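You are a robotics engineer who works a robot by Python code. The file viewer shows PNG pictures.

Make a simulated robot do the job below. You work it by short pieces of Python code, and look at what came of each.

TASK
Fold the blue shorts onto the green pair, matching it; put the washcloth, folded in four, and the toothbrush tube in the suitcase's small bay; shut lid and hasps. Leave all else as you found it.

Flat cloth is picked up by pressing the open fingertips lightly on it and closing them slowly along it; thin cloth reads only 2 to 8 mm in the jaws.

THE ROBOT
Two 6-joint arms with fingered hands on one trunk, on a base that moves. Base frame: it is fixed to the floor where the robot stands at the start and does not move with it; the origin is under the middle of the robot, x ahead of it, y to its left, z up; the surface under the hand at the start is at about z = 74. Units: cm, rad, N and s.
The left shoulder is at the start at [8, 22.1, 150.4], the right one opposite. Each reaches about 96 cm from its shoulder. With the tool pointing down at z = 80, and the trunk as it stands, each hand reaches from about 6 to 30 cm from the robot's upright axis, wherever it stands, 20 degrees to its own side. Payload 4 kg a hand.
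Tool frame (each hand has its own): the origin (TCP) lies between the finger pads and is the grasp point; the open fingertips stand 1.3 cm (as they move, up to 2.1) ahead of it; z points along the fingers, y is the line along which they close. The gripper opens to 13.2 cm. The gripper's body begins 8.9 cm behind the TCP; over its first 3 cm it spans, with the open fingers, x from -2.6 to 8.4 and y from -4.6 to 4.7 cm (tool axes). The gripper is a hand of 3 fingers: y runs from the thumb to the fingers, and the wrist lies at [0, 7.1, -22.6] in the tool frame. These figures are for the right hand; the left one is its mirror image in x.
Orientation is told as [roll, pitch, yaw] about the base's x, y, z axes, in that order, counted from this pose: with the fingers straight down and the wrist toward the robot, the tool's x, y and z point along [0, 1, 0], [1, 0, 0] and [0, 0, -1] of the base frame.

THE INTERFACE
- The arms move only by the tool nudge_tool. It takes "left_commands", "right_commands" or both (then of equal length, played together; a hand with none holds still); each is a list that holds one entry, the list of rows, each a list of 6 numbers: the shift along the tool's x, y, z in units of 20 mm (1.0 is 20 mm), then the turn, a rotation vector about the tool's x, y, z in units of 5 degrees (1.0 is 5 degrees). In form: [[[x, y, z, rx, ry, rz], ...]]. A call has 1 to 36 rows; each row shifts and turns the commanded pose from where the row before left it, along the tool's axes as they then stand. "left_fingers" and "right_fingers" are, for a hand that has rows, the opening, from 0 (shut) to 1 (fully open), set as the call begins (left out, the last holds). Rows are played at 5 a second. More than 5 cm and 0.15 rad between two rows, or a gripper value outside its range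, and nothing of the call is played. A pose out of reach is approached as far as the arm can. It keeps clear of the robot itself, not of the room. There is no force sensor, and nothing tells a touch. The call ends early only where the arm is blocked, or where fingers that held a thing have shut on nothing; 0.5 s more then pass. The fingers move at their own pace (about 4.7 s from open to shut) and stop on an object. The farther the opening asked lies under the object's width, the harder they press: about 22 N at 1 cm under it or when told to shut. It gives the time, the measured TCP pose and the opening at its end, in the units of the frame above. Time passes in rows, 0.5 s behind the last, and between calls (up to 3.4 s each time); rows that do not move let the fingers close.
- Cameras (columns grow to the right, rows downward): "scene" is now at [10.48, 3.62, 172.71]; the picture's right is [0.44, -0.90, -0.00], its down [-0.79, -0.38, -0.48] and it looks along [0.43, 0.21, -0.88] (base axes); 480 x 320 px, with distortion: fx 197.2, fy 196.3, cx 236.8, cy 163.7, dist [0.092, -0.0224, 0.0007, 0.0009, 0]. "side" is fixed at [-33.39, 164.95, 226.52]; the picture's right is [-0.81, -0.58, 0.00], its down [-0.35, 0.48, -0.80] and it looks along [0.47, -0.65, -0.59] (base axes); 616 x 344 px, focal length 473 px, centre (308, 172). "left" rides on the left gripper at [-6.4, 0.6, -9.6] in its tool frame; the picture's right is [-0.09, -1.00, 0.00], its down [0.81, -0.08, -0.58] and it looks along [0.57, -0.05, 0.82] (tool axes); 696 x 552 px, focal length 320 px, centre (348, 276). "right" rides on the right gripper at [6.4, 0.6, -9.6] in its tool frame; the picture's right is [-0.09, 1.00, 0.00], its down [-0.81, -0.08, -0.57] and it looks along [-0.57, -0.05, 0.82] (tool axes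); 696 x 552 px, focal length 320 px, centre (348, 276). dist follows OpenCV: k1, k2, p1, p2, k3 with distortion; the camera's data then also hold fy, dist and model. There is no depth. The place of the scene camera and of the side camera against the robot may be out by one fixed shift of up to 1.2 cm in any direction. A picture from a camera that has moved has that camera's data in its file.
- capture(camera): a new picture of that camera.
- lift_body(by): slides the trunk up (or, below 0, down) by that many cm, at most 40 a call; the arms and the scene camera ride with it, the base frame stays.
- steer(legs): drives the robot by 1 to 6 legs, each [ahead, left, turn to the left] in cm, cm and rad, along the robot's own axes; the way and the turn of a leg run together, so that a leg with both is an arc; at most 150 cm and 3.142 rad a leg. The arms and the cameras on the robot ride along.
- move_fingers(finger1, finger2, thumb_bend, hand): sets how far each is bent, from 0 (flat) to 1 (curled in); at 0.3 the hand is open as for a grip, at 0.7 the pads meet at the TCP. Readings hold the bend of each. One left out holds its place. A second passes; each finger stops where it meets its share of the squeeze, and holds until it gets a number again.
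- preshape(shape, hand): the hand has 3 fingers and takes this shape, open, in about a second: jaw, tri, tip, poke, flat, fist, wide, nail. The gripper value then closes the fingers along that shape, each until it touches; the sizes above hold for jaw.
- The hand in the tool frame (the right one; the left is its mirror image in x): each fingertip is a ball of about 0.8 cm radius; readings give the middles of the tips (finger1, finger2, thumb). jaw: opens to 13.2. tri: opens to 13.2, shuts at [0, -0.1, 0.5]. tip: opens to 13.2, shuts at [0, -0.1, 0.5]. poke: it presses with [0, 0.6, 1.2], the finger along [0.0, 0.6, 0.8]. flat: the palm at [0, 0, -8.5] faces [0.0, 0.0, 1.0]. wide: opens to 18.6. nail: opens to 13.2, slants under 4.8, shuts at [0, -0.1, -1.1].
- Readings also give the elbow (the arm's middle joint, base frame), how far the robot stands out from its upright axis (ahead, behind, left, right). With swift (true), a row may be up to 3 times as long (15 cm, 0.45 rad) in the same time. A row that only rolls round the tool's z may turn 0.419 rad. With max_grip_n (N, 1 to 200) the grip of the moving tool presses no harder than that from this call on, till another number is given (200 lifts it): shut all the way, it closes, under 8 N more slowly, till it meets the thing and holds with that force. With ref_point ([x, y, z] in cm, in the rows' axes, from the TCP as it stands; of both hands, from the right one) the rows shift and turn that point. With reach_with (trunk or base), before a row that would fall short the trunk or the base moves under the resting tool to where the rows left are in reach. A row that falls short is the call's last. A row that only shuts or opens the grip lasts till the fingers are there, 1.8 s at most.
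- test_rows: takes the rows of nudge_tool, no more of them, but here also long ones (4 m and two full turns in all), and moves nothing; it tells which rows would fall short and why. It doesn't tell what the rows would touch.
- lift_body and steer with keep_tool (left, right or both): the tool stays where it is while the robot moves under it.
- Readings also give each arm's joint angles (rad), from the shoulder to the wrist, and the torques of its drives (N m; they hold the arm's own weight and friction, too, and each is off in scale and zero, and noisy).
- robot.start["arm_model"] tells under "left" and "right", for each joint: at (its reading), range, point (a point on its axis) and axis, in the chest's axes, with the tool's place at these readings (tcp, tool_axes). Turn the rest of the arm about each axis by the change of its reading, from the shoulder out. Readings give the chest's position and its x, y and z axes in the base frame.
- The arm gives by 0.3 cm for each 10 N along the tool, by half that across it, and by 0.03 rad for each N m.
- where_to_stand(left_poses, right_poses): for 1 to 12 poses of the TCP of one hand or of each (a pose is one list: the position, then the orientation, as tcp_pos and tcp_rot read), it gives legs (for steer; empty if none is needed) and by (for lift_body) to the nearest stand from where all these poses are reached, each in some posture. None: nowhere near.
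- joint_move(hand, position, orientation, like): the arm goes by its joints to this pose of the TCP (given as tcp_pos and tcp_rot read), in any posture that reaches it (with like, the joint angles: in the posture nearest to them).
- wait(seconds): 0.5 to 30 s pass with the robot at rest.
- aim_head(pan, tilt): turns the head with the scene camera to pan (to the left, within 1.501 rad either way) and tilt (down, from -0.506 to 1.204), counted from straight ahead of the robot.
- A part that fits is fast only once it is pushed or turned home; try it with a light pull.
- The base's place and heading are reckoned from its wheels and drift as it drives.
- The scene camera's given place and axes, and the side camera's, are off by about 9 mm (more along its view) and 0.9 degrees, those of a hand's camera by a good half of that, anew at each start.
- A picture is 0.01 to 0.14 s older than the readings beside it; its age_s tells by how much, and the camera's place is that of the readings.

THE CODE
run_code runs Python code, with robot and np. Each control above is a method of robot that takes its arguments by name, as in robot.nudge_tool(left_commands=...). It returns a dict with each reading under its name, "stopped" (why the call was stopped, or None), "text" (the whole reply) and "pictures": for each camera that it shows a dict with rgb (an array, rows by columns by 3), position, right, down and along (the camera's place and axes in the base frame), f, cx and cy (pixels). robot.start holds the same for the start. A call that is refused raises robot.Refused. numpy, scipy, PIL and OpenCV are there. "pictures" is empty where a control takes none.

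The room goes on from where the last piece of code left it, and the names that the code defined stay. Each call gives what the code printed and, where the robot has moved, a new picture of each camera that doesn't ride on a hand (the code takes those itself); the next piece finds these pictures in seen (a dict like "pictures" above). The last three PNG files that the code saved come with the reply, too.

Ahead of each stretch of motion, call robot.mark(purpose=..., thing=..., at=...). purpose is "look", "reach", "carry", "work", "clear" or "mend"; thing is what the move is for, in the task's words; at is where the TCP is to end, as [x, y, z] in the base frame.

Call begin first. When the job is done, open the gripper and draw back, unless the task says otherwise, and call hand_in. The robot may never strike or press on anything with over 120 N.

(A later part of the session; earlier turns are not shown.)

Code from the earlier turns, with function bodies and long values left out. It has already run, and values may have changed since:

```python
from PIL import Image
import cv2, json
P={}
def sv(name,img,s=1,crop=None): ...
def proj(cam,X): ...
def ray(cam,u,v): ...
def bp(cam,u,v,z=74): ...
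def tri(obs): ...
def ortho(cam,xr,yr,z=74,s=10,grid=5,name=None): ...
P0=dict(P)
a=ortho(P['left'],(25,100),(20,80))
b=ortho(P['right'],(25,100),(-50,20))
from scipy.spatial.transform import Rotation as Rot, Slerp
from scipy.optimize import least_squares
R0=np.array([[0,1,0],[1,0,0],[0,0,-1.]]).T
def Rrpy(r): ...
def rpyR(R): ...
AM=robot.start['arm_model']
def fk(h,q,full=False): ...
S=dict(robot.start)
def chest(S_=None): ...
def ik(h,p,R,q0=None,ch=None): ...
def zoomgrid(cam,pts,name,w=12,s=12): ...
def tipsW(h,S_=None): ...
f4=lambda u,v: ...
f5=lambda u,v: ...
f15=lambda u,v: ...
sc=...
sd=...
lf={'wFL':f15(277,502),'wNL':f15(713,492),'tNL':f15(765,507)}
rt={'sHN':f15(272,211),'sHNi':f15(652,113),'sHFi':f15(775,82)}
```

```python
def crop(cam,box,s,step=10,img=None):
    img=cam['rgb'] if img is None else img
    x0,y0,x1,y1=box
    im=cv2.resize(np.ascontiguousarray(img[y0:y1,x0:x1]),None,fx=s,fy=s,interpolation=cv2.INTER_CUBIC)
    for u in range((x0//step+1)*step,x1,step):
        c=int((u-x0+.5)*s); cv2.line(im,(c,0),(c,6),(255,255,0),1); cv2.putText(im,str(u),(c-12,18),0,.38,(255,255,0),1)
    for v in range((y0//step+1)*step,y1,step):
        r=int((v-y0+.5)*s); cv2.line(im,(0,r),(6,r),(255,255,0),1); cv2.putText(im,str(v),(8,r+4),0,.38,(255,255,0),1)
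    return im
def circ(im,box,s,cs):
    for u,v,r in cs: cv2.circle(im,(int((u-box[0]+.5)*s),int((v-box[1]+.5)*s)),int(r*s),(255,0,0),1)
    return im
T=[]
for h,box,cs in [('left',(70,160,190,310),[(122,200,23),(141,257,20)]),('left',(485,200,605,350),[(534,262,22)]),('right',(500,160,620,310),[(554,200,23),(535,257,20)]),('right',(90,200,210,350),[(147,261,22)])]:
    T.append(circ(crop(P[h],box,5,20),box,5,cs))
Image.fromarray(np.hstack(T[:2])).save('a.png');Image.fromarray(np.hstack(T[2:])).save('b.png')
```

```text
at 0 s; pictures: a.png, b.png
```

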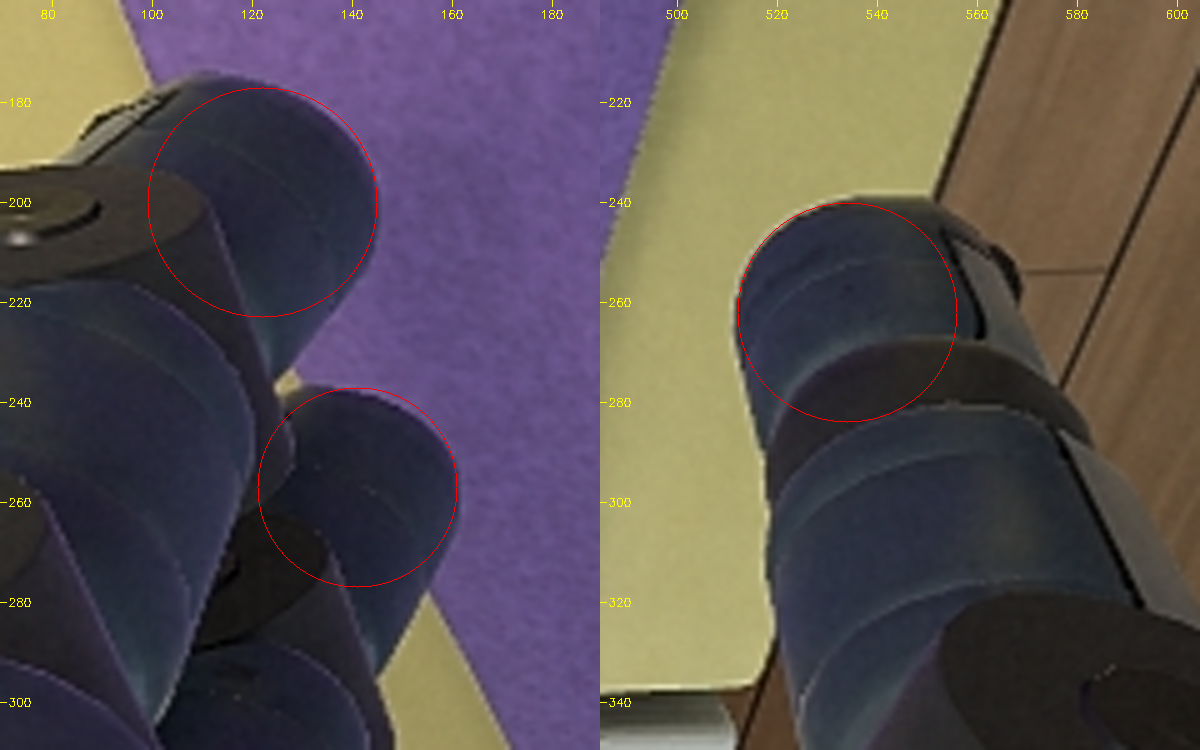

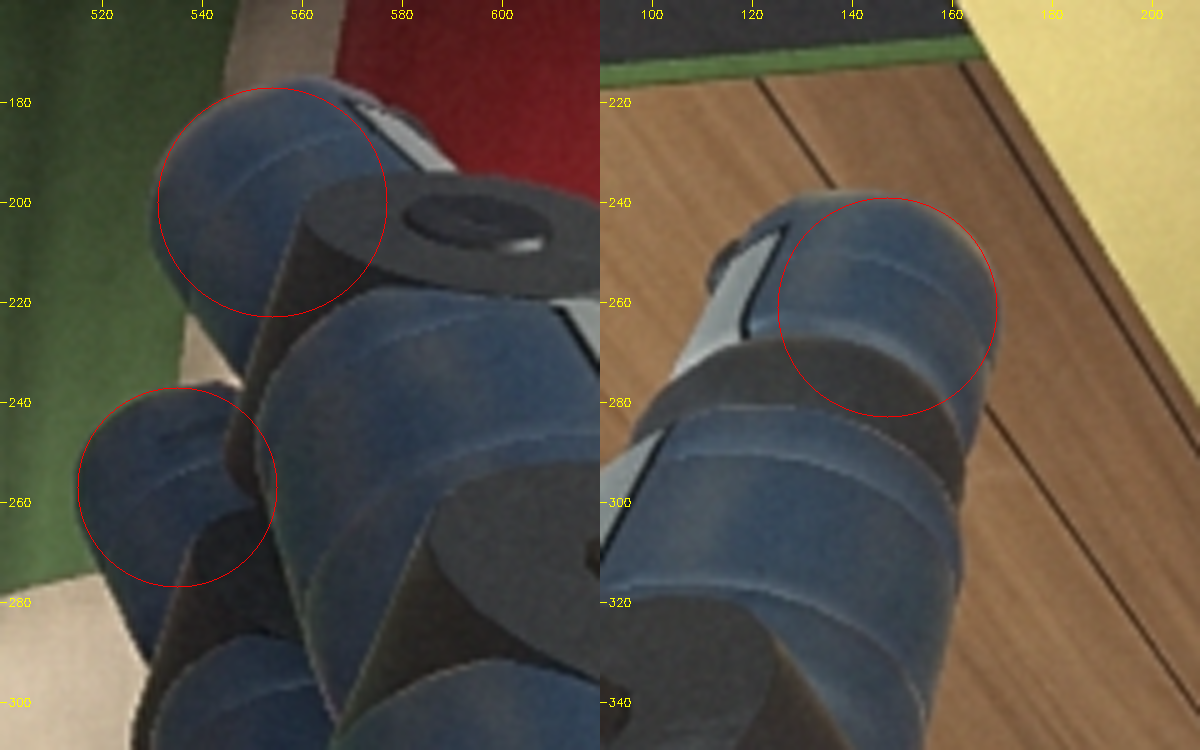

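```python
CORR={k:np.zeros(6) for k in ['scene','side','left','right']}
def cor(cam,name,c=None):
    c=CORR[name] if c is None else c
    M=np.stack([cam['right'],cam['down'],cam['along']],1)
    U,_,Vt=np.linalg.svd(M); M=U@Vt
    o=dict(cam); o['position']=cam['position']+M@c[:3]
    M2=M@Rot.from_rotvec(c[3:]).as_matrix(); o['right'],o['down'],o['along']=M2.T
    return o
OBS=[] # (camname, cam, ptname or xyz, u, v, sigma)
for n,d,sg in [('scene',sc,.5),('side',sd,.6),('left',lf,1.2),('right',rt,1.2)]:
    for k,(u,v) in d.items(): OBS.append((n,P0[n],k,u,v,sg))
tl,tr=tipsW('left'),tipsW('right')
for t,(u,v) in zip(tl,[(117,198),(138.5,256),(536,260.5)]): OBS.append(('left',P0['left'],t,u,v,2))
for t,(u,v) in zip(tr,[(558,198.5),(537.5,255.5),(144.5,259)]): OBS.append(('right',P0['right'],t,u,v,2))
OBS+= [('side',P0['side'],tl[1],295.7,234.7,.7),('side',P0['side'],tl[0],299.1,231.7,.8),('side',P0['side'],tl[2],326.7,248.0,.7),('side',P0['side'],tr[0],340.2,161.0,.8)]
OBS+= [('scene',P0['scene'],tr[2],260+(126.5)/8-.5,95+(722.5)/8-.5,.7)]
FREE=set()
def bundle():
    names=sorted({o[2] for o in OBS if isinstance(o[2],str)})
    x0=[]
    for n in names:
        o=[o for o in OBS if isinstance(o[2],str) and o[2]==n][0]; x0+=list(bp(o[1],o[3],o[4]))
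    cams=list(CORR); x0=np.r_[np.concatenate([CORR[c] for c in cams]),74.,x0]
    sig={'scene':(1.,.012),'side':(1.,.012),'left':(.4,.007),'right':(.4,.007)}
    def f(x,pr=False):
        r=[]; cs={c:x[6*i:6*i+6] for i,c in enumerate(cams)}; zt=x[24]; pts=dict(zip(names,x[25:].reshape(-1,3)))
        for c in cams: r+=list(cs[c][:3]/sig[c][0])+list(cs[c][3:]/sig[c][1])
        r.append((zt-74)/.6)
        for n in names:
            if n not in FREE: r.append((pts[n][2]-zt-(0 if n[0]=='t' else .25))/.1)
        for cn,cam,p,u,v,sg in OBS:
            X=pts[p] if isinstance(p,str) else p
            e=proj(cor(cam,cn,cs[cn]),X)-[u,v]; r+=list(e/sg)
            if pr: print(cn,p,e)
        return np.array(r)
    r=least_squares(f,x0); 
    for i,c in enumerate(cams): CORR[c]=r.x[6*i:6*i+6]; print(c,CORR[c][:3],np.degrees(CORR[c][3:]))
    cov=np.linalg.inv(r.jac.T@r.jac)
    print('zt',r.x[24],'+-',cov[24,24]**.5,'cost',r.cost)
    return dict(zip(names,r.x[25:].reshape(-1,3))),r.x[24],lambda:f(r.x,True)
PT,ZT,rep=bundle(); rep(); print(PT)
C0={k:cor(P0[k],k) for k in P0}
ortho(C0['scene'],(25,100),(-50,80),z=ZT+.2,name='a.png');
ortho(C0['side'],(25,100),(-50,80),z=ZT+.2,name='b.png');
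a=ortho(C0['left'],(25,100),(20,80),z=ZT+.2); b=ortho(C0['right'],(25,100),(-50,20),z=ZT+.2); Image.fromarray(np.hstack([a,b])).save('c.png')
```

```text
scene [ 0.34  0.32 -0.75] [ 0.29  1.06 -0.32]
side [-0.52 -0.17  0.  ] [-0.61  0.01  0.65]
left [0.32 0.62 0.22] [-0.3   0.46  0.3 ]
right [ 0.21  0.58 -0.08] [-0.24  0.28 -0.26]
zt 74.35818065401604 +- 0.16686553260766096 cost 20.787694303744626
scene wFR [-0. -0.]
scene wNR [-0.12  0.06]
scene sWF [0.03 0.27]
scene sWN [0.08 0.08]
scene sHF [ 0.1  -0.03]
scene sHFi [ 0.14 -0.32]
scene sHNi [ 0.39 -0.8 ]
scene sHN [-0.24  0.31]
scene tFL [-0. -0.]
side wFL [-0.44  0.29]
side wNL [ 0.51 -0.03]
side wNR [-0.06 -0.21]
side sWF [-0.24 -0.01]
side sHF [-0.    0.21]
side sHN [0.69 0.45]
side tNL [-0.77 -0.75]
side sWN [-0.09  0.11]
left wFL [ 0.21 -0.59]
left wNL [-0.37  0.19]
left tNL [0.91 0.59]
right sHN [ 0.81 -0.28]
right sHNi [-0.57 -0.07]
right sHFi [-0.2  -0.04]
left [55.19 48.94 84.3 ] [ 0.74 -1.6 ]
left [55.17 51.33 84.34] [-0.48  2.15]
left [40.31 50.09 84.42] [-0.9   0.03]
right [64.09  2.31 90.74] [-1.43 -2.62]
right [64.13 -0.17 90.8 ] [2.03 2.83]
right [49.12  1.1  90.89] [-0.14  1.21]
side [55.17 51.33 84.34] [0.3  0.46]
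side [55.19 48.94 84.3 ] [0.18 0.25]
side [40.31 50.09 84.42] [ 0.17 -0.14]
side [64.09  2.31 90.74] [-0.07 -0.61]
scene [49.12  1.1  90.89] [-0.45  0.72]
{'sHF': array([87.44,  8.24, 74.61]), 'sHFi': array([68.82,  5.63, 74.6 ]), 'sHN': array([44.02,  2.24, 74.67]), 'sHNi': array([63.3 ,  4.9 , 74.59]), 'sWF': array([74.49, 39.52, 74.62]), 'sWN': array([48.46, 35.94, 74.62]), 'tFL': array([90.85, 72.13, 74.36]), 'tNL': array([31.15, 64.18, 74.26]), 'wFL': array([60.06, 65.61, 74.66]), 'wFR': array([63.07, 41.01, 74.61]), 'wNL': array([35.06, 62.86, 74.61]), 'wNR': array([38.43, 38.46, 74.6 ])}
at 0 s; pictures: a.png, b.png, c.png
```

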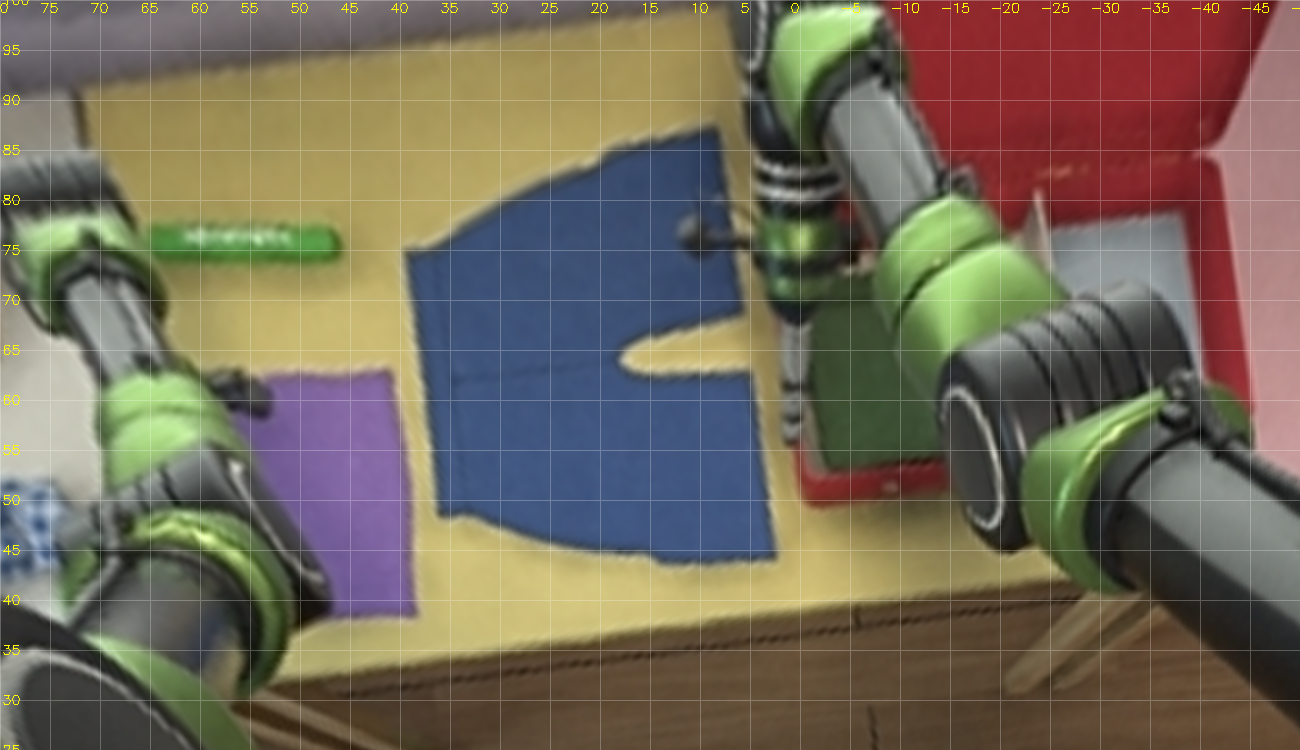

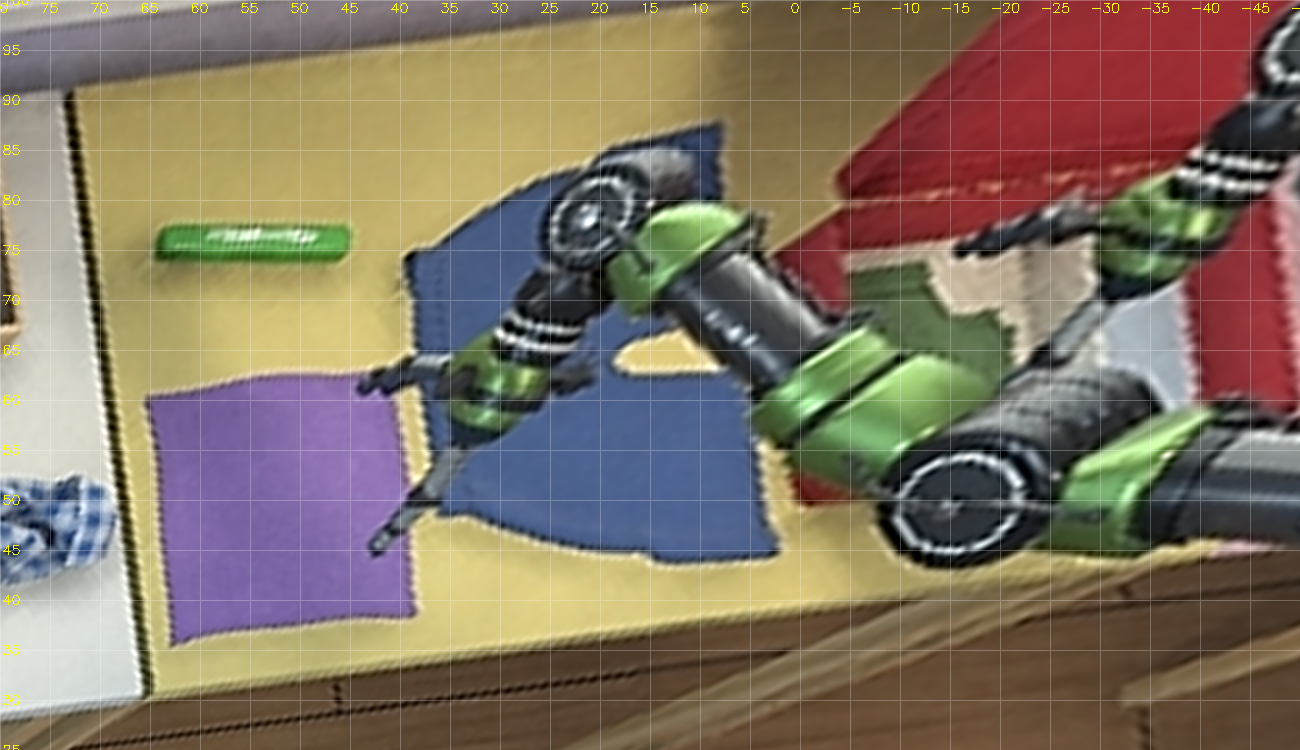

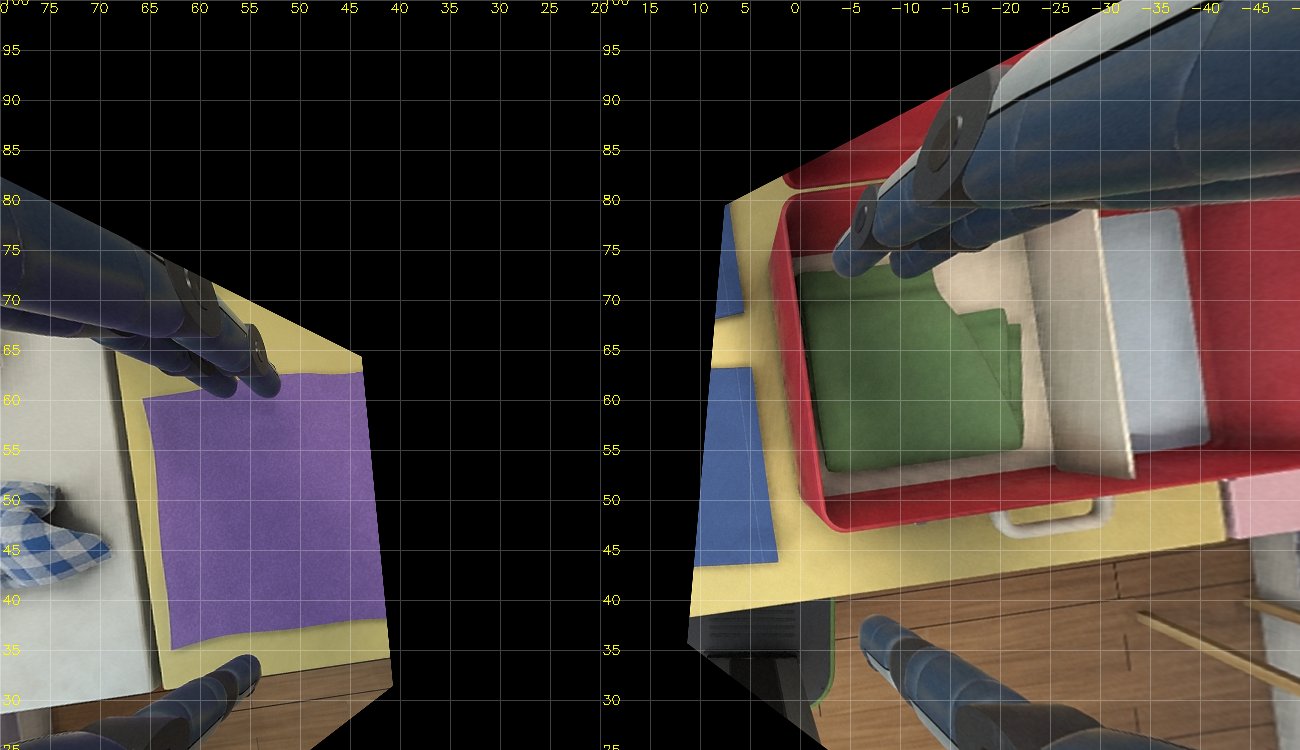

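```python
f8=lambda u,v:(260+(u+.5)/8-.5,95+(v+.5)/8-.5)
f3=lambda u,v:(230+(u+.5)/3-.5,80+(v+.5)/3-.5)
s_,d_,r_=C0['scene'],C0['side'],C0['right']
for n,o in {'studL':[(s_,*f8(237,860)),(r_,*f3(120,607))],
 'haspL_tip':[(s_,*f8(520,66)),(d_,*f5(458,143))],'haspR_tip':[(s_,*f8(1052,178)),(d_,*f5(568,43))],
 'haspL_base':[(s_,*f8(478,155)),(d_,*f5(470,190))],'haspR_base':[(s_,*f8(982,268)),(d_,*f5(578,85))],
 'lidTL':[(s_,*f8(330,135)),(d_,*f5(435,232))],'lidTR':[(s_,*f8(1142,315)),(d_,*f5(620,62))],
 'rimNL':[(s_,*f8(110,815)),(r_,*f3(45,365))],
 'gNL':[(s_,*f8(155,795)),(r_,*f3(232,340))],
 'gWaistR':[(d_,*f5(597,432)),(r_,*f3(915,575))],
 'gHemR':[(d_,*f5(692,411)),(r_,*f3(724,742))],
 }.items():
    print(n,*tri(o))
a=np.radians(7.7); U=np.array([np.cos(a),np.sin(a),0]);V=np.array([-np.sin(a),np.cos(a),0]);Z=np.array([0,0,1.])
def uv(p): p=np.asarray(p,float); return np.stack([p@U,p@V,p[...,2]],-1)
def W(u,v,z): return u*U+v*V+z*Z
for n,(px,z) in {'div_bot_front':(f3(328,856),74.8),'div_top_front':(f3(318,964),81),'floorNL':(f3(137,335),74.8),'floorFL':(f3(1035,132),74.8),'floorNR':(f3(400,1045),74.8),'floorFR':(f3(885,990),74.8),'outNL':(f3(115,248),74.4),'outFL':(f3(1045,28),74.4),'rimNL':(f3(45,365),81),'rimNR':(f3(395,1183),81),'rimFL':(f15(985,160),81),
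 'gNL':(f3(232,340),76),'gFL':(f3(965,158),75.5),'gNR':(f3(365,796),75.8),'gHem1':(f3(724,742),75.3),'gHem2':(f3(678,776),75.1),'gw':(f3(870,583),75.5)}.items():
    p=bp(r_,*px,z); print(n,p,uv(p))
for k in PT: print(k,uv(PT[k]))
```

```text
studL [49.44 -8.43 79.46] [array([ 0.1, -0. ]), array([-0.3, -0.3])]
haspL_tip [ 85.75  -3.94 110.28] [array([-0.1,  0.2]), array([-0.1, -0.2])]
haspR_tip [ 89.5  -29.78 109.57] [array([-0.7,  0.9]), array([-0.3, -0.6])]
haspL_base [ 84.4   -4.18 105.09] [array([ 0. , -0.1]), array([0., 0.])]
haspR_base [ 88.14 -30.1  104.5 ] [array([-0.2,  0.2]), array([-0.1, -0.2])]
lidTL [ 83.05   3.73 104.53] [array([ 0.1, -0.3]), array([0.1, 0.2])]
lidTR [ 87.46 -37.33 104.71] [array([-0.8,  1. ]), array([-0.4, -0.7])]
rimNL [49.04 -0.93 79.15] [array([ 1., -0.]), array([-3.8, -5.9])]
gNL [53.11 -2.77 74.94] [array([-0.1,  0. ]), array([0.4, 0.6])]
gWaistR [ 74.44 -13.3   73.92] [array([-0.7, -0.6]), array([-5.7, -0.6])]
gHemR [ 71.81 -28.59  67.7 ] [array([-1.9,  0.9]), array([-4.9,  6.3])]
div_bot_front [ 53.5  -25.35  74.8 ] [ 49.62 -32.29  74.8 ]
div_top_front [ 53.45 -23.58  81.  ] [ 49.81 -30.53  81.  ]
floorNL [50.41 -2.39 74.8 ] [49.63 -9.12 74.8 ]
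floorFL [74.06  0.87 74.8 ] [73.51 -9.06 74.8 ]
floorNR [ 55.65 -40.32  74.8 ] [ 49.74 -47.42  74.8 ]
floorFR [ 79.12 -37.47  74.8 ] [ 73.39 -47.73  74.8 ]
outNL [50.24 -0.07 74.4 ] [49.77 -6.8  74.4 ]
outFL [73.81  3.13 74.4 ] [73.57 -6.79 74.4 ]
rimNL [49.88 -0.68 81.  ] [49.34 -7.36 81.  ]
rimNR [ 55.14 -40.95  81.  ] [ 49.15 -47.97  81.  ]
rimFL [74.44  2.83 81.  ] [74.14 -7.17 81.  ]
gNL [53.26 -2.32 76.  ] [52.47 -9.44 76.  ]
gFL [72.08  0.57 75.5 ] [71.5 -9.1 75.5]
gNR [ 55.41 -20.75  75.8 ] [ 52.13 -27.98  75.8 ]
gHem1 [ 68.94 -19.54  75.3 ] [ 65.7 -28.6  75.3]
gHem2 [ 67.51 -21.44  75.1 ] [ 64.03 -30.3   75.1 ]
gw [ 72.62 -12.45  75.5 ] [ 70.3  -22.06  75.5 ]
sHF [87.76 -3.55 74.61]
sHFi [68.95 -3.64 74.6 ]
sHN [43.92 -3.68 74.67]
sHNi [63.39 -3.62 74.59]
sWF [79.12 29.18 74.62]
sWN [52.84 29.12 74.62]
tFL [99.69 59.31 74.36]
tNL [39.47 59.43 74.26]
wFL [68.31 56.97 74.66]
wFR [68.   32.19 74.61]
wNL [43.17 57.6  74.61]
wNR [43.24 32.96 74.6 ]
at 0 s; pictures: none, as the robot has not moved
```

```python
A=np.degrees(a)
def RT(yaw=0,out=0,side=0):
    # table frame: yaw of the hand, then tilt: out>0 fingers point to +u ; side>0 fingers point to +v
    return Rot.from_rotvec(-V*np.radians(out)).as_matrix()@Rot.from_rotvec(U*np.radians(side)).as_matrix()@Rrpy([0,0,a+np.radians(yaw)])
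def chS(ub,vb,z,hd=None):
    hd=a if hd is None else hd
    C=Rot.from_euler('z',hd).as_matrix(); return W(ub,vb,z)+C@np.array([.5,.4,0]),C
def margin(h,q):
    rg=np.array(AM[h]['range']); i=[0,1,3,4,5,6]; return np.min(np.minimum(q[i]-rg[i,0],rg[i,1]-q[i]))
def chk(h,poses,ch,q0=None,pr=False):
    q=np.array(q0 if q0 is not None else S[h+'_joint angles']); worst=9;es=0
    for p,R in poses:
        q,e=ik(h,p,R,q,ch); worst=min(worst,margin(h,q)); es=max(es,e)
        if pr:
            _,_,pts=fk(h,q,True); print(h,uv(p),q,'err %.2f'%e,'elbow',uv(ch[1]@pts[3]+ch[0]),'wrist',uv(ch[1]@pts[5]+ch[0]))
    return worst,es
pr_=[(W(85.5,0.3,75.6),RT()),(W(80,.3,87),RT(out=12)),(W(66,.3,93),RT(out=25)),(W(54,.3,86),RT(out=35)),(W(47,0.3,76.8),RT(out=40))]
pl_=[(W(77.5,26,75.6),RT()),(W(74,26,82),RT(out=12)),(W(66,26,86),RT(out=25)),(W(59,26,82),RT(out=35)),(W(55.5,26,76.8),RT(out=40))]
for ub in [14,18,22,26]:
  for vb in [14,20]:
    for z in [122,128,134,140]:
        ch=chS(ub,vb,z); print(ub,vb,z,np.round(chk('right',pr_,ch),2),np.round(chk('left',pl_,ch),2))
```

```text
14 14 122 [ 0.   30.19] [ 0.   25.62]
14 14 128 [ 0.   27.65] [ 0.   23.55]
14 14 134 [ 0.   24.84] [ 0.   21.16]
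14 14 140 [ 0.   22.62] [ 0.  18.4]
14 20 122 [ 0.   31.85] [ 0.   23.76]
14 20 128 [ 0.   29.26] [ 0.   21.72]
14 20 134 [ 0.  26.5] [ 0.   19.36]
14 20 140 [ 0.   23.39] [0.  3.3]
18 14 122 [ 0.   32.14] [ 0.   27.54]
18 14 128 [ 0.  29.4] [ 0.   25.29]
18 14 134 [ 0.   26.84] [ 0.   22.72]
18 14 140 [ 0.   24.45] [ 0.   20.07]
18 20 122 [ 0.   33.85] [ 0.   25.45]
18 20 128 [ 0.   30.82] [ 0.   23.24]
18 20 134 [ 0.   27.93] [0.   5.54]
18 20 140 [ 0.  25.4] [ 0.   18.47]
22 14 122 [ 0.   34.16] [ 0.   12.53]
22 14 128 [ 0.  31.3] [ 0.   26.76]
22 14 134 [ 0.   28.64] [ 0.   24.28]
22 14 140 [ 0.   26.08] [0.   3.56]
22 20 122 [ 0.   36.16] [ 0.  26.9]
22 20 128 [ 0.   33.03] [ 0.   24.61]
22 20 134 [ 0.   30.02] [ 0.   22.44]
22 20 140 [ 0.   27.31] [0.   2.89]
26 14 122 [ 0.   35.84] [ 0.   12.89]
26 14 128 [ 0.  32.9] [0.   9.99]
26 14 134 [ 0.   30.18] [0.   6.86]
26 14 140 [ 0.   27.38] [0.   3.94]
26 20 122 [ 0.   38.11] [ 0.   12.16]
26 20 128 [ 0.   34.91] [0.   9.19]
26 20 134 [ 0.   31.87] [0.   6.36]
26 20 140 [ 0.   29.05] [0.   3.36]
at 0 s; pictures: none, as the robot has not moved
```

```python
print(RT(out=40)[:,2]@U)
ch=chS(22,18,134)
chk('right',pr_,ch,pr=True); chk('left',pl_,ch,pr=True)
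```

```text
0.6427876096865394
right [85.5  0.3 75.6] [-0.07  0.95  0.    0.21  0.04 -1.86  0.06] err 0.07 elbow [ 62.68  -1.71 115.29] wrist [92.47  0.3  98.2 ]
right [80.   0.3 87. ] [-0.08  1.14  0.    0.03  0.04 -2.01  0.09] err 9.44 elbow [ 65.67  -1.02 122.06] wrist [ 95.78   1.42 105.6 ]
right [66.   0.3 93. ] [-0.16  1.09  0.    0.03  0.04 -2.01  0.28] err 24.11 elbow [ 64.55   1.79 119.97] wrist [ 93.35   6.55 101.75]
right [54.   0.3 86. ] [-0.42  0.86  0.    0.03 -0.   -2.01  0.71] err 29.65 elbow [ 58.24   8.84 112.49] wrist [80.43 18.87 88.18]
right [47.   0.3 76.8] [-1.79  0.28  0.    0.03 -0.59 -1.24  2.5 ] err 26.74 elbow [27.13  9.66 98.95] wrist [25.75 16.36 65.23]
left [77.5 26.  75.6] [-0.26  0.8   0.    0.43  0.18 -2.01  0.27] err 3.23 elbow [ 58.6   32.78 110.66] wrist [88.61 24.89 95.78]
left [74. 26. 82.] [-0.3   1.05  0.    0.03  0.15 -1.95  0.31] err 10.32 elbow [ 63.    30.11 118.9 ] wrist [90.31 21.72 99.72]
left [66. 26. 86.] [-0.43  1.04  0.    0.03  0.12 -2.01  0.53] err 19.08 elbow [ 61.3   26.08 118.54] wrist [87.15 14.38 99.07]
left [59. 26. 82.] [-0.67  0.91  0.    0.03  0.02 -1.85  0.92] err 23.11 elbow [ 54.98  20.38 114.01] wrist [74.91  4.54 90.86]
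left [55.5 26.  76.8] [-0.99  0.72  0.    0.03 -0.21 -1.53  1.43] err 22.56 elbow [ 45.28  17.24 108.43] wrist [56.75 -0.01 80.95]
at 0 s; pictures: none, as the robot has not moved
```

```python
def rv(ax,t): ax=np.array(ax,float); return Rot.from_rotvec(ax/np.linalg.norm(ax)*t).as_matrix()
GEO={}
for h in ['left','right']:
    m=AM[h]; p=np.array(m['point']); T=np.array(m['tool_axes']).T
    GEO[h]=dict(sh=p[1],L1=np.linalg.norm(p[3]-p[1]),L2=np.linalg.norm(p[5]-p[3]),wt=T.T@(p[5]-np.array(m['tcp'])),rt=T.T@np.array(m['axis'][6]))
    print(GEO[h])
def quick(h,p,R,ch):
    # returns reach, shoulder yaw, elbow, wrist bend, forearm roll, hand roll (elbow down)
    g=GEO[h]; c,C=ch; sh=c+C@g['sh']; w=p+R@g['wt']; d=w-sh
    D=np.hypot(d[0],d[1]); L=np.linalg.norm(d); e1=np.array([d[0],d[1],0])/D
    yaw=np.arctan2(e1@C[:,1],e1@C[:,0]); Lc=min(L,g['L1']+g['L2']-1e-3)
    al=np.arccos(np.clip((g['L1']**2+Lc**2-g['L2']**2)/(2*g['L1']*Lc),-1,1)); ph=np.arctan2(D,-d[2])-al
    el=sh+g['L1']*(np.sin(ph)*e1-np.cos(ph)*Z); f=(w-el)/np.linalg.norm(w-el)
    r=R@np.array([0,-.639,.769]); bend=np.arccos(f@r)
    return dict(L=L,D=D,yaw=yaw,ph=ph,bend=bend,el=el,w=w)
def mkfold(y0,y1,o1,hr=15,hl=10,o0=0):
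    out={}
    for h,(u0,u1,v,hh) in {'right':(85.5,47,0,hr),'left':(77.5,55.5,26,hl)}.items():
        L=[]
        for t in np.linspace(0,1,9):
            s=(1-np.cos(np.pi*t))/2
            L.append((W(u0+(u1-u0)*s,v,75.6+hh*np.sin(np.pi*t)+t),RT(yaw=y0+(y1-y0)*t,out=o0+(o1-o0)*min(1,t*1.5))))
        out[h]=L
    return out
res=[]
for y0 in [0,20,35]:
  for y1 in [0,20]:
    F=mkfold(y0,y1,35)
    for ub in range(14,38,3):
      for vb in range(4,34,4):
        for z in range(130,158,3):
            ch=chS(ub,vb,z); Q=[quick(h,p,R,ch) for h in F for p,R in F[h]]
            sc_=min((71.5-max(q['L'] for q in Q))/10,2.0-max(q['bend'] for q in Q),(min(q['D'] for q in Q)-8)/40,1.8-max(abs(q['yaw']) for q in Q))
            res.append((round(sc_,3),y0,y1,ub,vb,z,round(max(q['L'] for q in Q),1),round(max(q['bend'] for q in Q),2),round(min(q['D'] for q in Q),1)))
res.sort(reverse=True)
for y0 in [0,20,35]:
    for r in [r for r in res if r[1]==y0][:6]: print(r)
```

```text
{'sh': array([ 7.53, 21.87,  0.07]), 'L1': np.float64(37.690953821839), 'L2': np.float64(34.410871828536976), 'wt': array([  0.  ,   7.07, -22.56]), 'rt': array([ 0.  ,  0.64, -0.77])}
{'sh': array([  7.53, -22.29,   0.01]), 'L1': np.float64(37.69855434894022), 'L2': np.float64(34.4066243621777), 'wt': array([  0.  ,   7.07, -22.56]), 'rt': array([ 0.  , -0.64,  0.77])}
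(np.float64(-0.029), 0, 0, 35, 8, 148, np.float64(71.6), np.float64(1.98), np.float64(6.8))
(np.float64(-0.05), 0, 20, 35, 12, 148, np.float64(71.0), np.float64(2.01), np.float64(7.7))
(np.float64(-0.057), 0, 20, 32, 32, 145, np.float64(71.1), np.float64(2.06), np.float64(7.7))
(np.float64(-0.066), 0, 0, 35, 8, 145, np.float64(69.6), np.float64(2.07), np.float64(6.8))
(np.float64(-0.067), 0, 20, 35, 8, 148, np.float64(71.6), np.float64(2.01), np.float64(5.3))
(np.float64(-0.067), 0, 0, 35, 4, 145, np.float64(70.5), np.float64(2.04), np.float64(5.3))
(np.float64(-0.007), 20, 20, 32, 32, 145, np.float64(70.5), np.float64(1.99), np.float64(7.7))
(np.float64(-0.03), 20, 0, 32, 32, 145, np.float64(70.5), np.float64(2.03), np.float64(9.9))
(np.float64(-0.036), 20, 0, 35, 8, 148, np.float64(71.9), np.float64(2.02), np.float64(6.8))
(np.float64(-0.05), 20, 20, 35, 12, 148, np.float64(71.1), np.float64(2.03), np.float64(7.7))
(np.float64(-0.055), 20, 0, 32, 28, 145, np.float64(70.2), np.float64(2.06), np.float64(5.9))
(np.float64(-0.067), 20, 20, 35, 8, 148, np.float64(71.9), np.float64(2.04), np.float64(5.3))
(np.float64(0.024), 35, 0, 32, 32, 145, np.float64(69.7), np.float64(1.98), np.float64(9.7))
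(np.float64(-0.012), 35, 20, 32, 32, 145, np.float64(69.7), np.float64(1.93), np.float64(7.5))
(np.float64(-0.012), 35, 20, 32, 32, 142, np.float64(67.7), np.float64(2.01), np.float64(7.5))
(np.float64(-0.013), 35, 20, 29, 32, 142, np.float64(70.0), np.float64(2.01), np.float64(8.1))
(np.float64(-0.026), 35, 20, 32, 32, 148, np.float64(71.8), np.float64(1.85), np.float64(7.5))
(np.float64(-0.026), 35, 0, 32, 32, 148, np.float64(71.8), np.float64(1.89), np.float64(9.7))
at 0 s; pictures: none, as the robot has not moved
```

```python
def orthoT(cam,ur,vr,z=74.6,s=20,grid=2,name=None,marks=(),lab=None):
    us=np.arange(ur[1],ur[0],-1/s); vs=np.arange(vr[1],vr[0],-1/s)
    Vv,Uu=np.meshgrid(vs,us)
    pts=Uu[...,None]*U+Vv[...,None]*V+z*Z
    m=proj(cam,pts).astype(np.float32); m[((pts-cam['position'])@cam['along'])<1]=-10
    im=cv2.remap(cam['rgb'],m[...,0],m[...,1],cv2.INTER_CUBIC)
    if grid:
        ov=im.copy(); gu=range(int(np.ceil(ur[0]/grid))*grid,int(ur[1])+1,grid); gv=range(int(np.ceil(vr[0]/grid))*grid,int(vr[1])+1,grid)
        for x in gu: r=int(round((ur[1]-x)*s)); cv2.line(ov,(0,r),(im.shape[1],r),(255,255,255),1)
        for y in gv: c=int(round((vr[1]-y)*s)); cv2.line(ov,(c,0),(c,im.shape[0]),(255,255,255),1)
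        im=cv2.addWeighted(im,0.82,ov,0.18,0)
        for x in gu: cv2.putText(im,str(x),(2,int(round((ur[1]-x)*s))+4),0,0.42,(255,255,255),1)
        for y in gv: cv2.putText(im,str(y),(int(round((vr[1]-y)*s))-10,12),0,0.42,(255,255,255),1)
    for p in marks: cv2.circle(im,(int((vr[1]-p[1])*s),int((ur[1]-p[0])*s)),4,(255,0,0),1)
    if name: Image.fromarray(im).save(name)
    return im
orthoT(C0['scene'],(40,92),(-12,36),name='a.png',marks=[(86.9,0),(79,26.3)])
for ub,z in [(35,150.4),(36.5,150.4),(38,150.4)]:
    ch=chS(ub,20,z); print(ub)
    chk('right',[(W(84.1,-.7,75.9),RT(15)),(W(84.1,-.7,84),RT(15)),(W(84.1,-.7,88),RT(15,6)),(W(74,-.7,88),RT(10,20))],ch,pr=True)
    chk('left',[(W(76.1,26,75.9),RT(10)),(W(76.1,26,84),RT(10)),(W(74,26,82),RT(10,20))],ch,pr=True)
```

```text
35
right [84.1 -0.7 75.9] [-0.06  0.45  0.    0.6  -0.13 -1.75 -0.18] err 0.00 elbow [ 62.98  -0.62 118.45] wrist [90.93  1.13 98.46]
right [84.1 -0.7 84. ] [-0.06  0.3   0.    1.08 -0.15 -2.01 -0.23] err 1.99 elbow [ 57.67  -1.   115.68] wrist [ 90.43   0.92 105.33]
right [84.1 -0.7 88. ] [-0.06  0.13  0.    1.42 -0.16 -2.01 -0.24] err 3.30 elbow [ 51.93  -1.33 113.78] wrist [ 86.02   0.65 109.57]
right [74.  -0.7 88. ] [-0.08 -0.22  0.    1.86 -0.09 -1.99 -0.1 ] err 0.00 elbow [ 38.56  -2.21 112.98] wrist [ 72.83   0.53 111.58]
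left [76.1 26.  75.9] [-0.36  0.24  0.    0.94  0.35 -1.79  0.51] err 0.00 elbow [ 54.81  37.89 114.94] wrist [83.07 27.23 98.45]
left [76.1 26.  84. ] [-0.37  0.12  0.    1.33  0.38 -2.01  0.62] err 1.13 elbow [ 50.96  39.3  113.74] wrist [ 82.26  27.22 106.09]
left [74. 26. 82.] [-0.47 -0.11  0.    1.58  0.26 -1.72  0.63] err 0.00 elbow [ 42.84  42.48 112.78] wrist [ 72.83  27.22 105.57]
36.5
right [84.1 -0.7 75.9] [-0.06  0.38  0.    0.73 -0.13 -1.8  -0.18] err 0.00 elbow [ 62.03  -0.74 117.04] wrist [90.93  1.13 98.46]
right [84.1 -0.7 84. ] [-0.06  0.23  0.    1.17 -0.15 -2.01 -0.24] err 2.44 elbow [ 56.86  -1.13 114.79] wrist [ 89.86   0.83 105.22]
right [84.1 -0.7 88. ] [-0.06  0.08  0.    1.48 -0.16 -2.01 -0.24] err 3.50 elbow [ 51.51  -1.44 113.37] wrist [ 85.64   0.6  109.56]
right [74.  -0.7 88. ] [-0.08 -0.26  0.    1.89 -0.09 -1.98 -0.09] err 0.00 elbow [ 38.58  -2.35 113.19] wrist [ 72.83   0.53 111.58]
left [76.1 26.  75.9] [-0.38  0.19  0.    1.01  0.35 -1.81  0.52] err 0.00 elbow [ 54.67  38.37 114.38] wrist [83.07 27.23 98.45]
left [76.1 26.  84. ] [-0.38  0.08  0.    1.38  0.39 -2.01  0.64] err 1.20 elbow [ 50.94  39.78 113.41] wrist [ 82.13  27.24 106.1 ]
left [74. 26. 82.] [-0.49 -0.15  0.    1.61  0.26 -1.72  0.65] err 0.00 elbow [ 43.18  43.11 112.81] wrist [ 72.83  27.22 105.57]
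38
right [84.1 -0.7 75.9] [-0.07  0.32  0.    0.83 -0.13 -1.83 -0.18] err 0.00 elbow [ 61.4   -0.84 116.  ] wrist [90.93  1.13 98.46]
right [84.1 -0.7 84. ] [-0.06  0.17  0.    1.25 -0.15 -2.01 -0.24] err 2.78 elbow [ 56.14  -1.25 114.1 ] wrist [ 89.31   0.75 105.19]
right [84.1 -0.7 88. ] [-0.06  0.03  0.    1.54 -0.15 -2.01 -0.24] err 3.64 elbow [ 51.17  -1.54 113.06] wrist [ 85.33   0.55 109.56]
right [74.  -0.7 88. ] [-0.09 -0.3   0.    1.93 -0.09 -1.98 -0.09] err 0.00 elbow [ 38.61  -2.51 113.46] wrist [ 72.83   0.53 111.58]
left [76.1 26.  75.9] [-0.39  0.14  0.    1.07  0.36 -1.82  0.54] err 0.00 elbow [ 54.61  38.84 113.93] wrist [83.07 27.23 98.45]
left [76.1 26.  84. ] [-0.4   0.04  0.    1.43  0.4  -2.01  0.66] err 1.22 elbow [ 50.99  40.28 113.16] wrist [ 82.06  27.26 106.12]
left [74. 26. 82.] [-0.52 -0.18  0.    1.64  0.27 -1.71  0.67] err 0.00 elbow [ 43.57  43.78 112.89] wrist [ 72.83  27.22 105.57]
at 0 s; pictures: a.png
```

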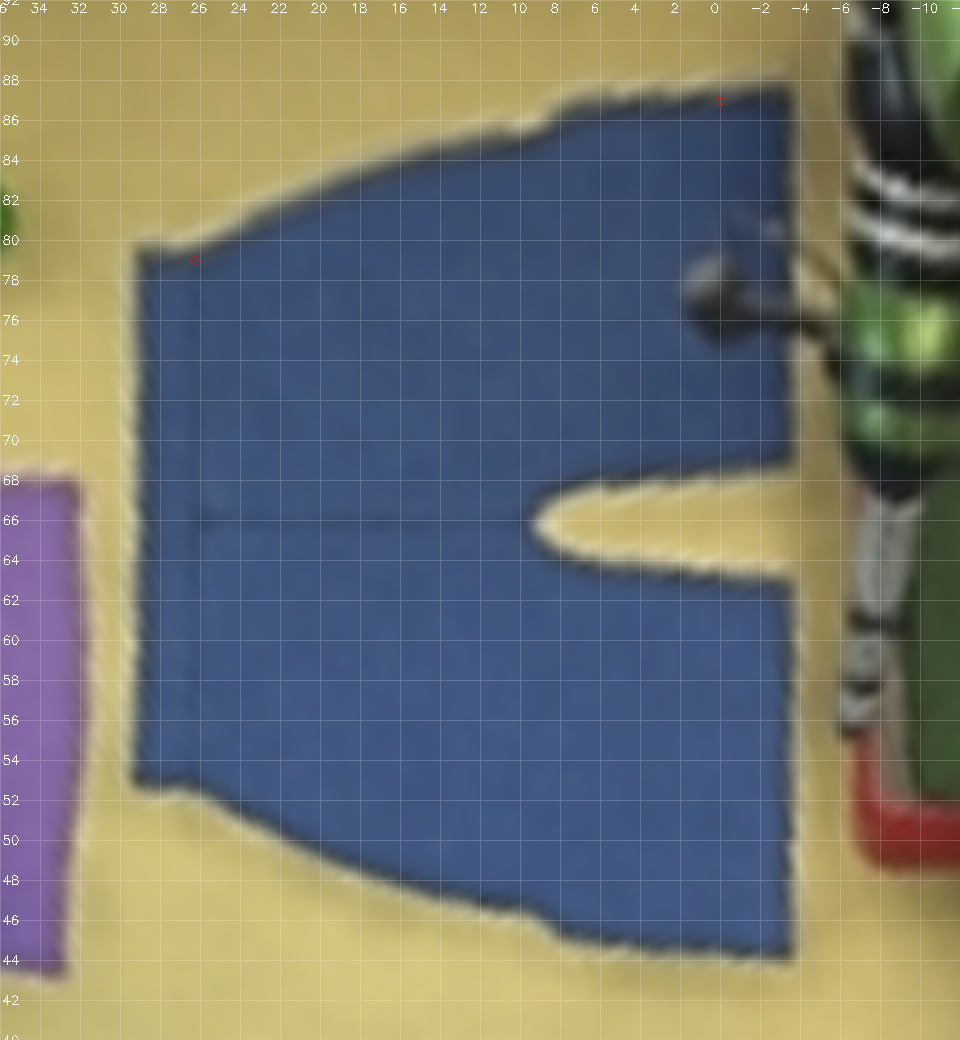

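```python
CMD={h:(np.array(S[h+'_tcp_pos']),Rrpy(S[h+'_tcp_rot'])) for h in ['left','right']}
def upd(r):
    for k,v in r.items():
        if k not in('pictures','text'): S[k]=v
    return r
def meas(h): return np.array(S[h+'_tcp_pos']),Rrpy(S[h+'_tcp_rot'])
def resync(*hs):
    for h in hs or ['left','right']: CMD[h]=meas(h)
def torows(p,R,poses):
    rows=[]
    for p2,R2 in poses:
        rows.append(list(R.T@(p2-p)/2)+list(np.degrees(Rot.from_matrix(R.T@R2).as_rotvec())/5)); p,R=p2,R2
    return [[float(round(x,5)) for x in r] for r in rows]
from scipy.interpolate import PchipInterpolator
def path(start,wps,n,ease=True,ts=None):
    pts=[start]+list(wps); Pp=np.array([p for p,R in pts]); Rs=Rot.from_matrix([R for p,R in pts])
    if ts is None:
        d=[max(np.linalg.norm(Pp[i+1]-Pp[i]),28*(Rs[i].inv()*Rs[i+1]).magnitude(),1e-3) for i in range(len(pts)-1)]
        ts=np.r_[0,np.cumsum(d)]
    ts=np.array(ts,float)/ts[-1]
    t=np.arange(1,n+1)/n
    if ease: t=t-0.6*np.sin(2*np.pi*t)/(2*np.pi)
    t=np.clip(t,0,1)
    return list(zip(PchipInterpolator(ts,Pp)(t),Slerp(ts,Rs)(t).as_matrix()))
def st(hs=('left','right')):
    for h in hs:
        p,R=meas(h); print(h,'uvz',uv(p),'cmd err',uv(p-CMD[h][0]),'rot err',np.degrees(Rot.from_matrix(R@CMD[h][1].T).as_rotvec()),'w',S[h+'_grip_width'],'q',S[h+'_joint angles'],'\n   tips',uv(tipsW(h)).tolist() if 0 else np.round(uv(tipsW(h)),2).tolist(),'tq',S[h+'_joint torques'])
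    print('base',S['robot x, y, heading'],'chest z',S['chest position'][2],'t',S['t'],'stopped',S['stopped'])
def play(PL,fing={},test=False,**kw):
    args={}
    for h,poses in PL.items():
        args[h+'_commands']=[torows(*CMD[h],poses)]
    if test: 
        r=robot.test_rows(**args); print(r['text']); return r
    for h,w in fing.items(): args[h+'_fingers']=float(np.clip(w/13.2,0,1))
    r=upd(robot.nudge_tool(**args,**kw))
    for h,poses in PL.items(): CMD[h]=poses[-1]
    if r['stopped']: print('STOPPED',r['text'])
    st(list(PL)); return r
def go(n,left=None,right=None,fing={},test=False,ease=True,ts=None,**kw):
    PL={h:path(CMD[h],w,n,ease,ts) for h,w in(('left',left),('right',right)) if w is not None}
    return play(PL,fing,test,**kw)
def cap(c):
    p=robot.capture(camera=c)['pictures'][c]; P[c]=p; return cor(p,c)
def mark(purpose,thing,at): robot.mark(purpose=purpose,thing=thing,at=[float(round(x,1)) for x in at])
# poses relative to the base as it stands (heading 0), for the stance u=33.5, v=20
Rb=Rot.from_euler('z',-a).as_matrix(); b1=W(33.5,20,0)
rel=lambda p,R:(Rb@(p-b1),Rb@R)
pr0=rel(W(82.5,3.5,87),RT(15,15)); pl0=rel(W(75,27,85),RT(10,10))
print(pr0[0],pl0[0])
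chk('right',path(CMD['right'],[pr0],6),chest(),pr=True);chk('left',path(CMD['left'],[pl0],6),chest(),pr=True)
go(16,left=[pl0],right=[pr0],test=True)
```

```text
[ 49.  -16.5  87. ] [41.5  7.  85. ]
right [55.49 -7.89 90.9 ] [-0.38  0.69  0.    0.68  0.24 -2.01  0.4 ] err 0.59 elbow [ 30.92 -16.38 123.86] wrist [ 62.62  -8.34 113.15]
right [ 53.82 -10.63  90.19] [-0.36  0.58  0.    0.82  0.18 -2.01  0.34] err 1.88 elbow [ 28.18 -17.68 121.16] wrist [ 60.44 -10.34 111.74]
right [ 51.34 -14.72  89.13] [-0.31  0.35  0.    1.17  0.08 -2.01  0.22] err 2.49 elbow [ 21.08 -20.08 116.44] wrist [ 54.51 -14.1  110.9 ]
right [ 48.85 -18.81  88.07] [-0.25  0.2   0.    1.36 -0.01 -2.01  0.07] err 1.83 elbow [ 16.22 -21.65 114.44] wrist [ 50.18 -17.71 110.53]
right [ 47.19 -21.54  87.36] [-0.2   0.14  0.    1.45 -0.08 -2.01 -0.04] err 0.99 elbow [ 13.78 -22.37 113.75] wrist [ 47.94 -20.06 110.36]
right [ 46.35 -22.92  87.  ] [-0.18  0.11  0.    1.48 -0.1  -2.01 -0.09] err 0.47 elbow [ 12.72 -22.64 113.51] wrist [ 46.95 -21.24 110.3 ]
left [53.08 39.75 84.81] [ 0.49  0.44  0.    0.92 -0.32 -1.98 -0.51] err 0.00 elbow [ 29.17  27.6  118.14] wrist [ 59.83  39.01 107.45]
left [51.08 32.76 84.84] [ 0.38  0.27  0.    1.16 -0.22 -2.01 -0.39] err 1.46 elbow [ 24.23  24.2  115.31] wrist [ 56.56  32.42 106.86]
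left [48.08 22.32 84.9 ] [ 0.17  0.07  0.    1.42 -0.04 -2.01 -0.1 ] err 2.48 elbow [ 17.43  21.06 113.28] wrist [ 51.21  22.39 106.84]
left [45.08 11.87 84.95] [-0.09 -0.    0.    1.52  0.15 -2.01  0.25] err 1.65 elbow [ 14.57  19.97 112.89] wrist [ 47.71  12.45 107.5 ]
left [43.07  4.89 84.98] [-0.27  0.02  0.    1.53  0.26 -2.01  0.48] err 0.33 elbow [ 14.9   19.08 112.96] wrist [ 46.22   5.64 108.21]
left [42.06  1.38 85.  ] [-0.36  0.03  0.    1.52  0.31 -1.98  0.59] err 0.00 elbow [ 15.18  18.47 113.02] wrist [ 45.15   2.2  108.42]
left hand would fall short: row 4, 5, 6, 7, 8, 9, 10, 11, 12, 13, 14, 15, 16 (row 4: joint 5 at its end (1 is at the shoulder); short by 1.1 cm and 0.0 rad; another posture of the arm reaches the last pose; with reach_with the robot looks for a place from which the rows are in reach)
right hand would fall short: row 1, 2, 3, 4, 5, 6, 7, 8, 9, 10, 11, 12, 13, 14, 15, 16 (row 1: joint 5 at its end (1 is at the shoulder); short by 0.3 cm and 0.0 rad; the last pose is in reach with the trunk moved by 5.0 cm; with reach_with the robot looks for a place from which the rows are in reach)
left fingertips at the last pose, as now bent (base frame): [[48.9, 7.0, 85.9], [48.4, 9.3, 85.8], [34.2, 5.6, 83.4]]
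right fingertips at the last pose, as now bent (base frame): [[55.6, -13.5, 88.4], [56.2, -15.9, 88.5], [41.9, -18.6, 84.8]]
at 0 s; pictures: scene, side
```

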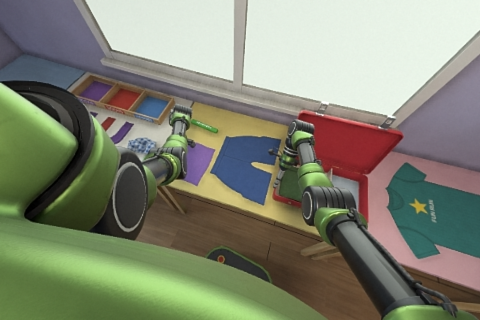

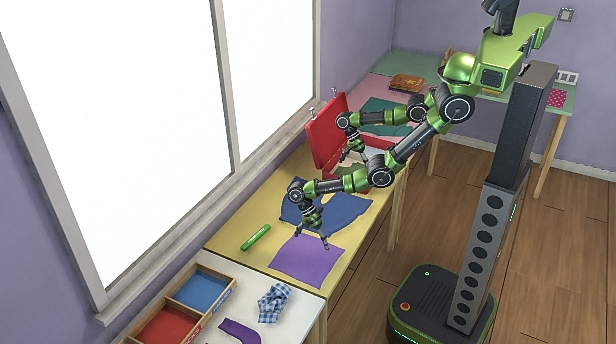

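```python
pr0=rel(W(82.5,3.5,87),RT(15,23)); pl0=rel(W(75,27,85),RT(10,16))
def mid(p0,p1,s,sr): 
    return (p0[0]+(p1[0]-p0[0])*s, Slerp([0,1],Rot.from_matrix([p0[1],p1[1]]))(sr).as_matrix())
wl=[mid(CMD['left'],pl0,.4,.75),pl0]; wr=[mid(CMD['right'],pr0,.3,.65),pr0]
r=go(18,left=wl,right=wr,test=True)
if 'fall short' not in r['text'] or 'no row' in r['text']:
    mark('reach','blue shorts',W(84,-.7,76))
    go(18,left=wl,right=wr,fing={'left':4.2,'right':4.2})
```

```text
left hand would fall short: row 5, 6, 7, 8, 9, 10, 11 (row 5: joint 5 at its end (1 is at the shoulder); short by 1.0 cm and 0.017 rad; another posture of the arm reaches the last pose; with reach_with the robot looks for a place from which the rows are in reach)
right hand would fall short: row 2, 3, 4, 5, 6, 7, 8, 9, 10, 11, 12, 13, 14, 15, 16, 17, 18 (row 2: joint 5 at its end (1 is at the shoulder); short by 0.5 cm and 0.017 rad; another posture of the arm reaches the last pose; with reach_with the robot looks for a place from which the rows are in reach)
left fingertips at the last pose, as now bent (base frame): [[48.7, 7.0, 86.7], [48.3, 9.4, 86.6], [34.4, 5.6, 82.6]]
right fingertips at the last pose, as now bent (base frame): [[55.4, -13.5, 89.3], [55.9, -15.8, 89.5], [42.4, -18.5, 83.9]]
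at 0 s; pictures: scene, side
```

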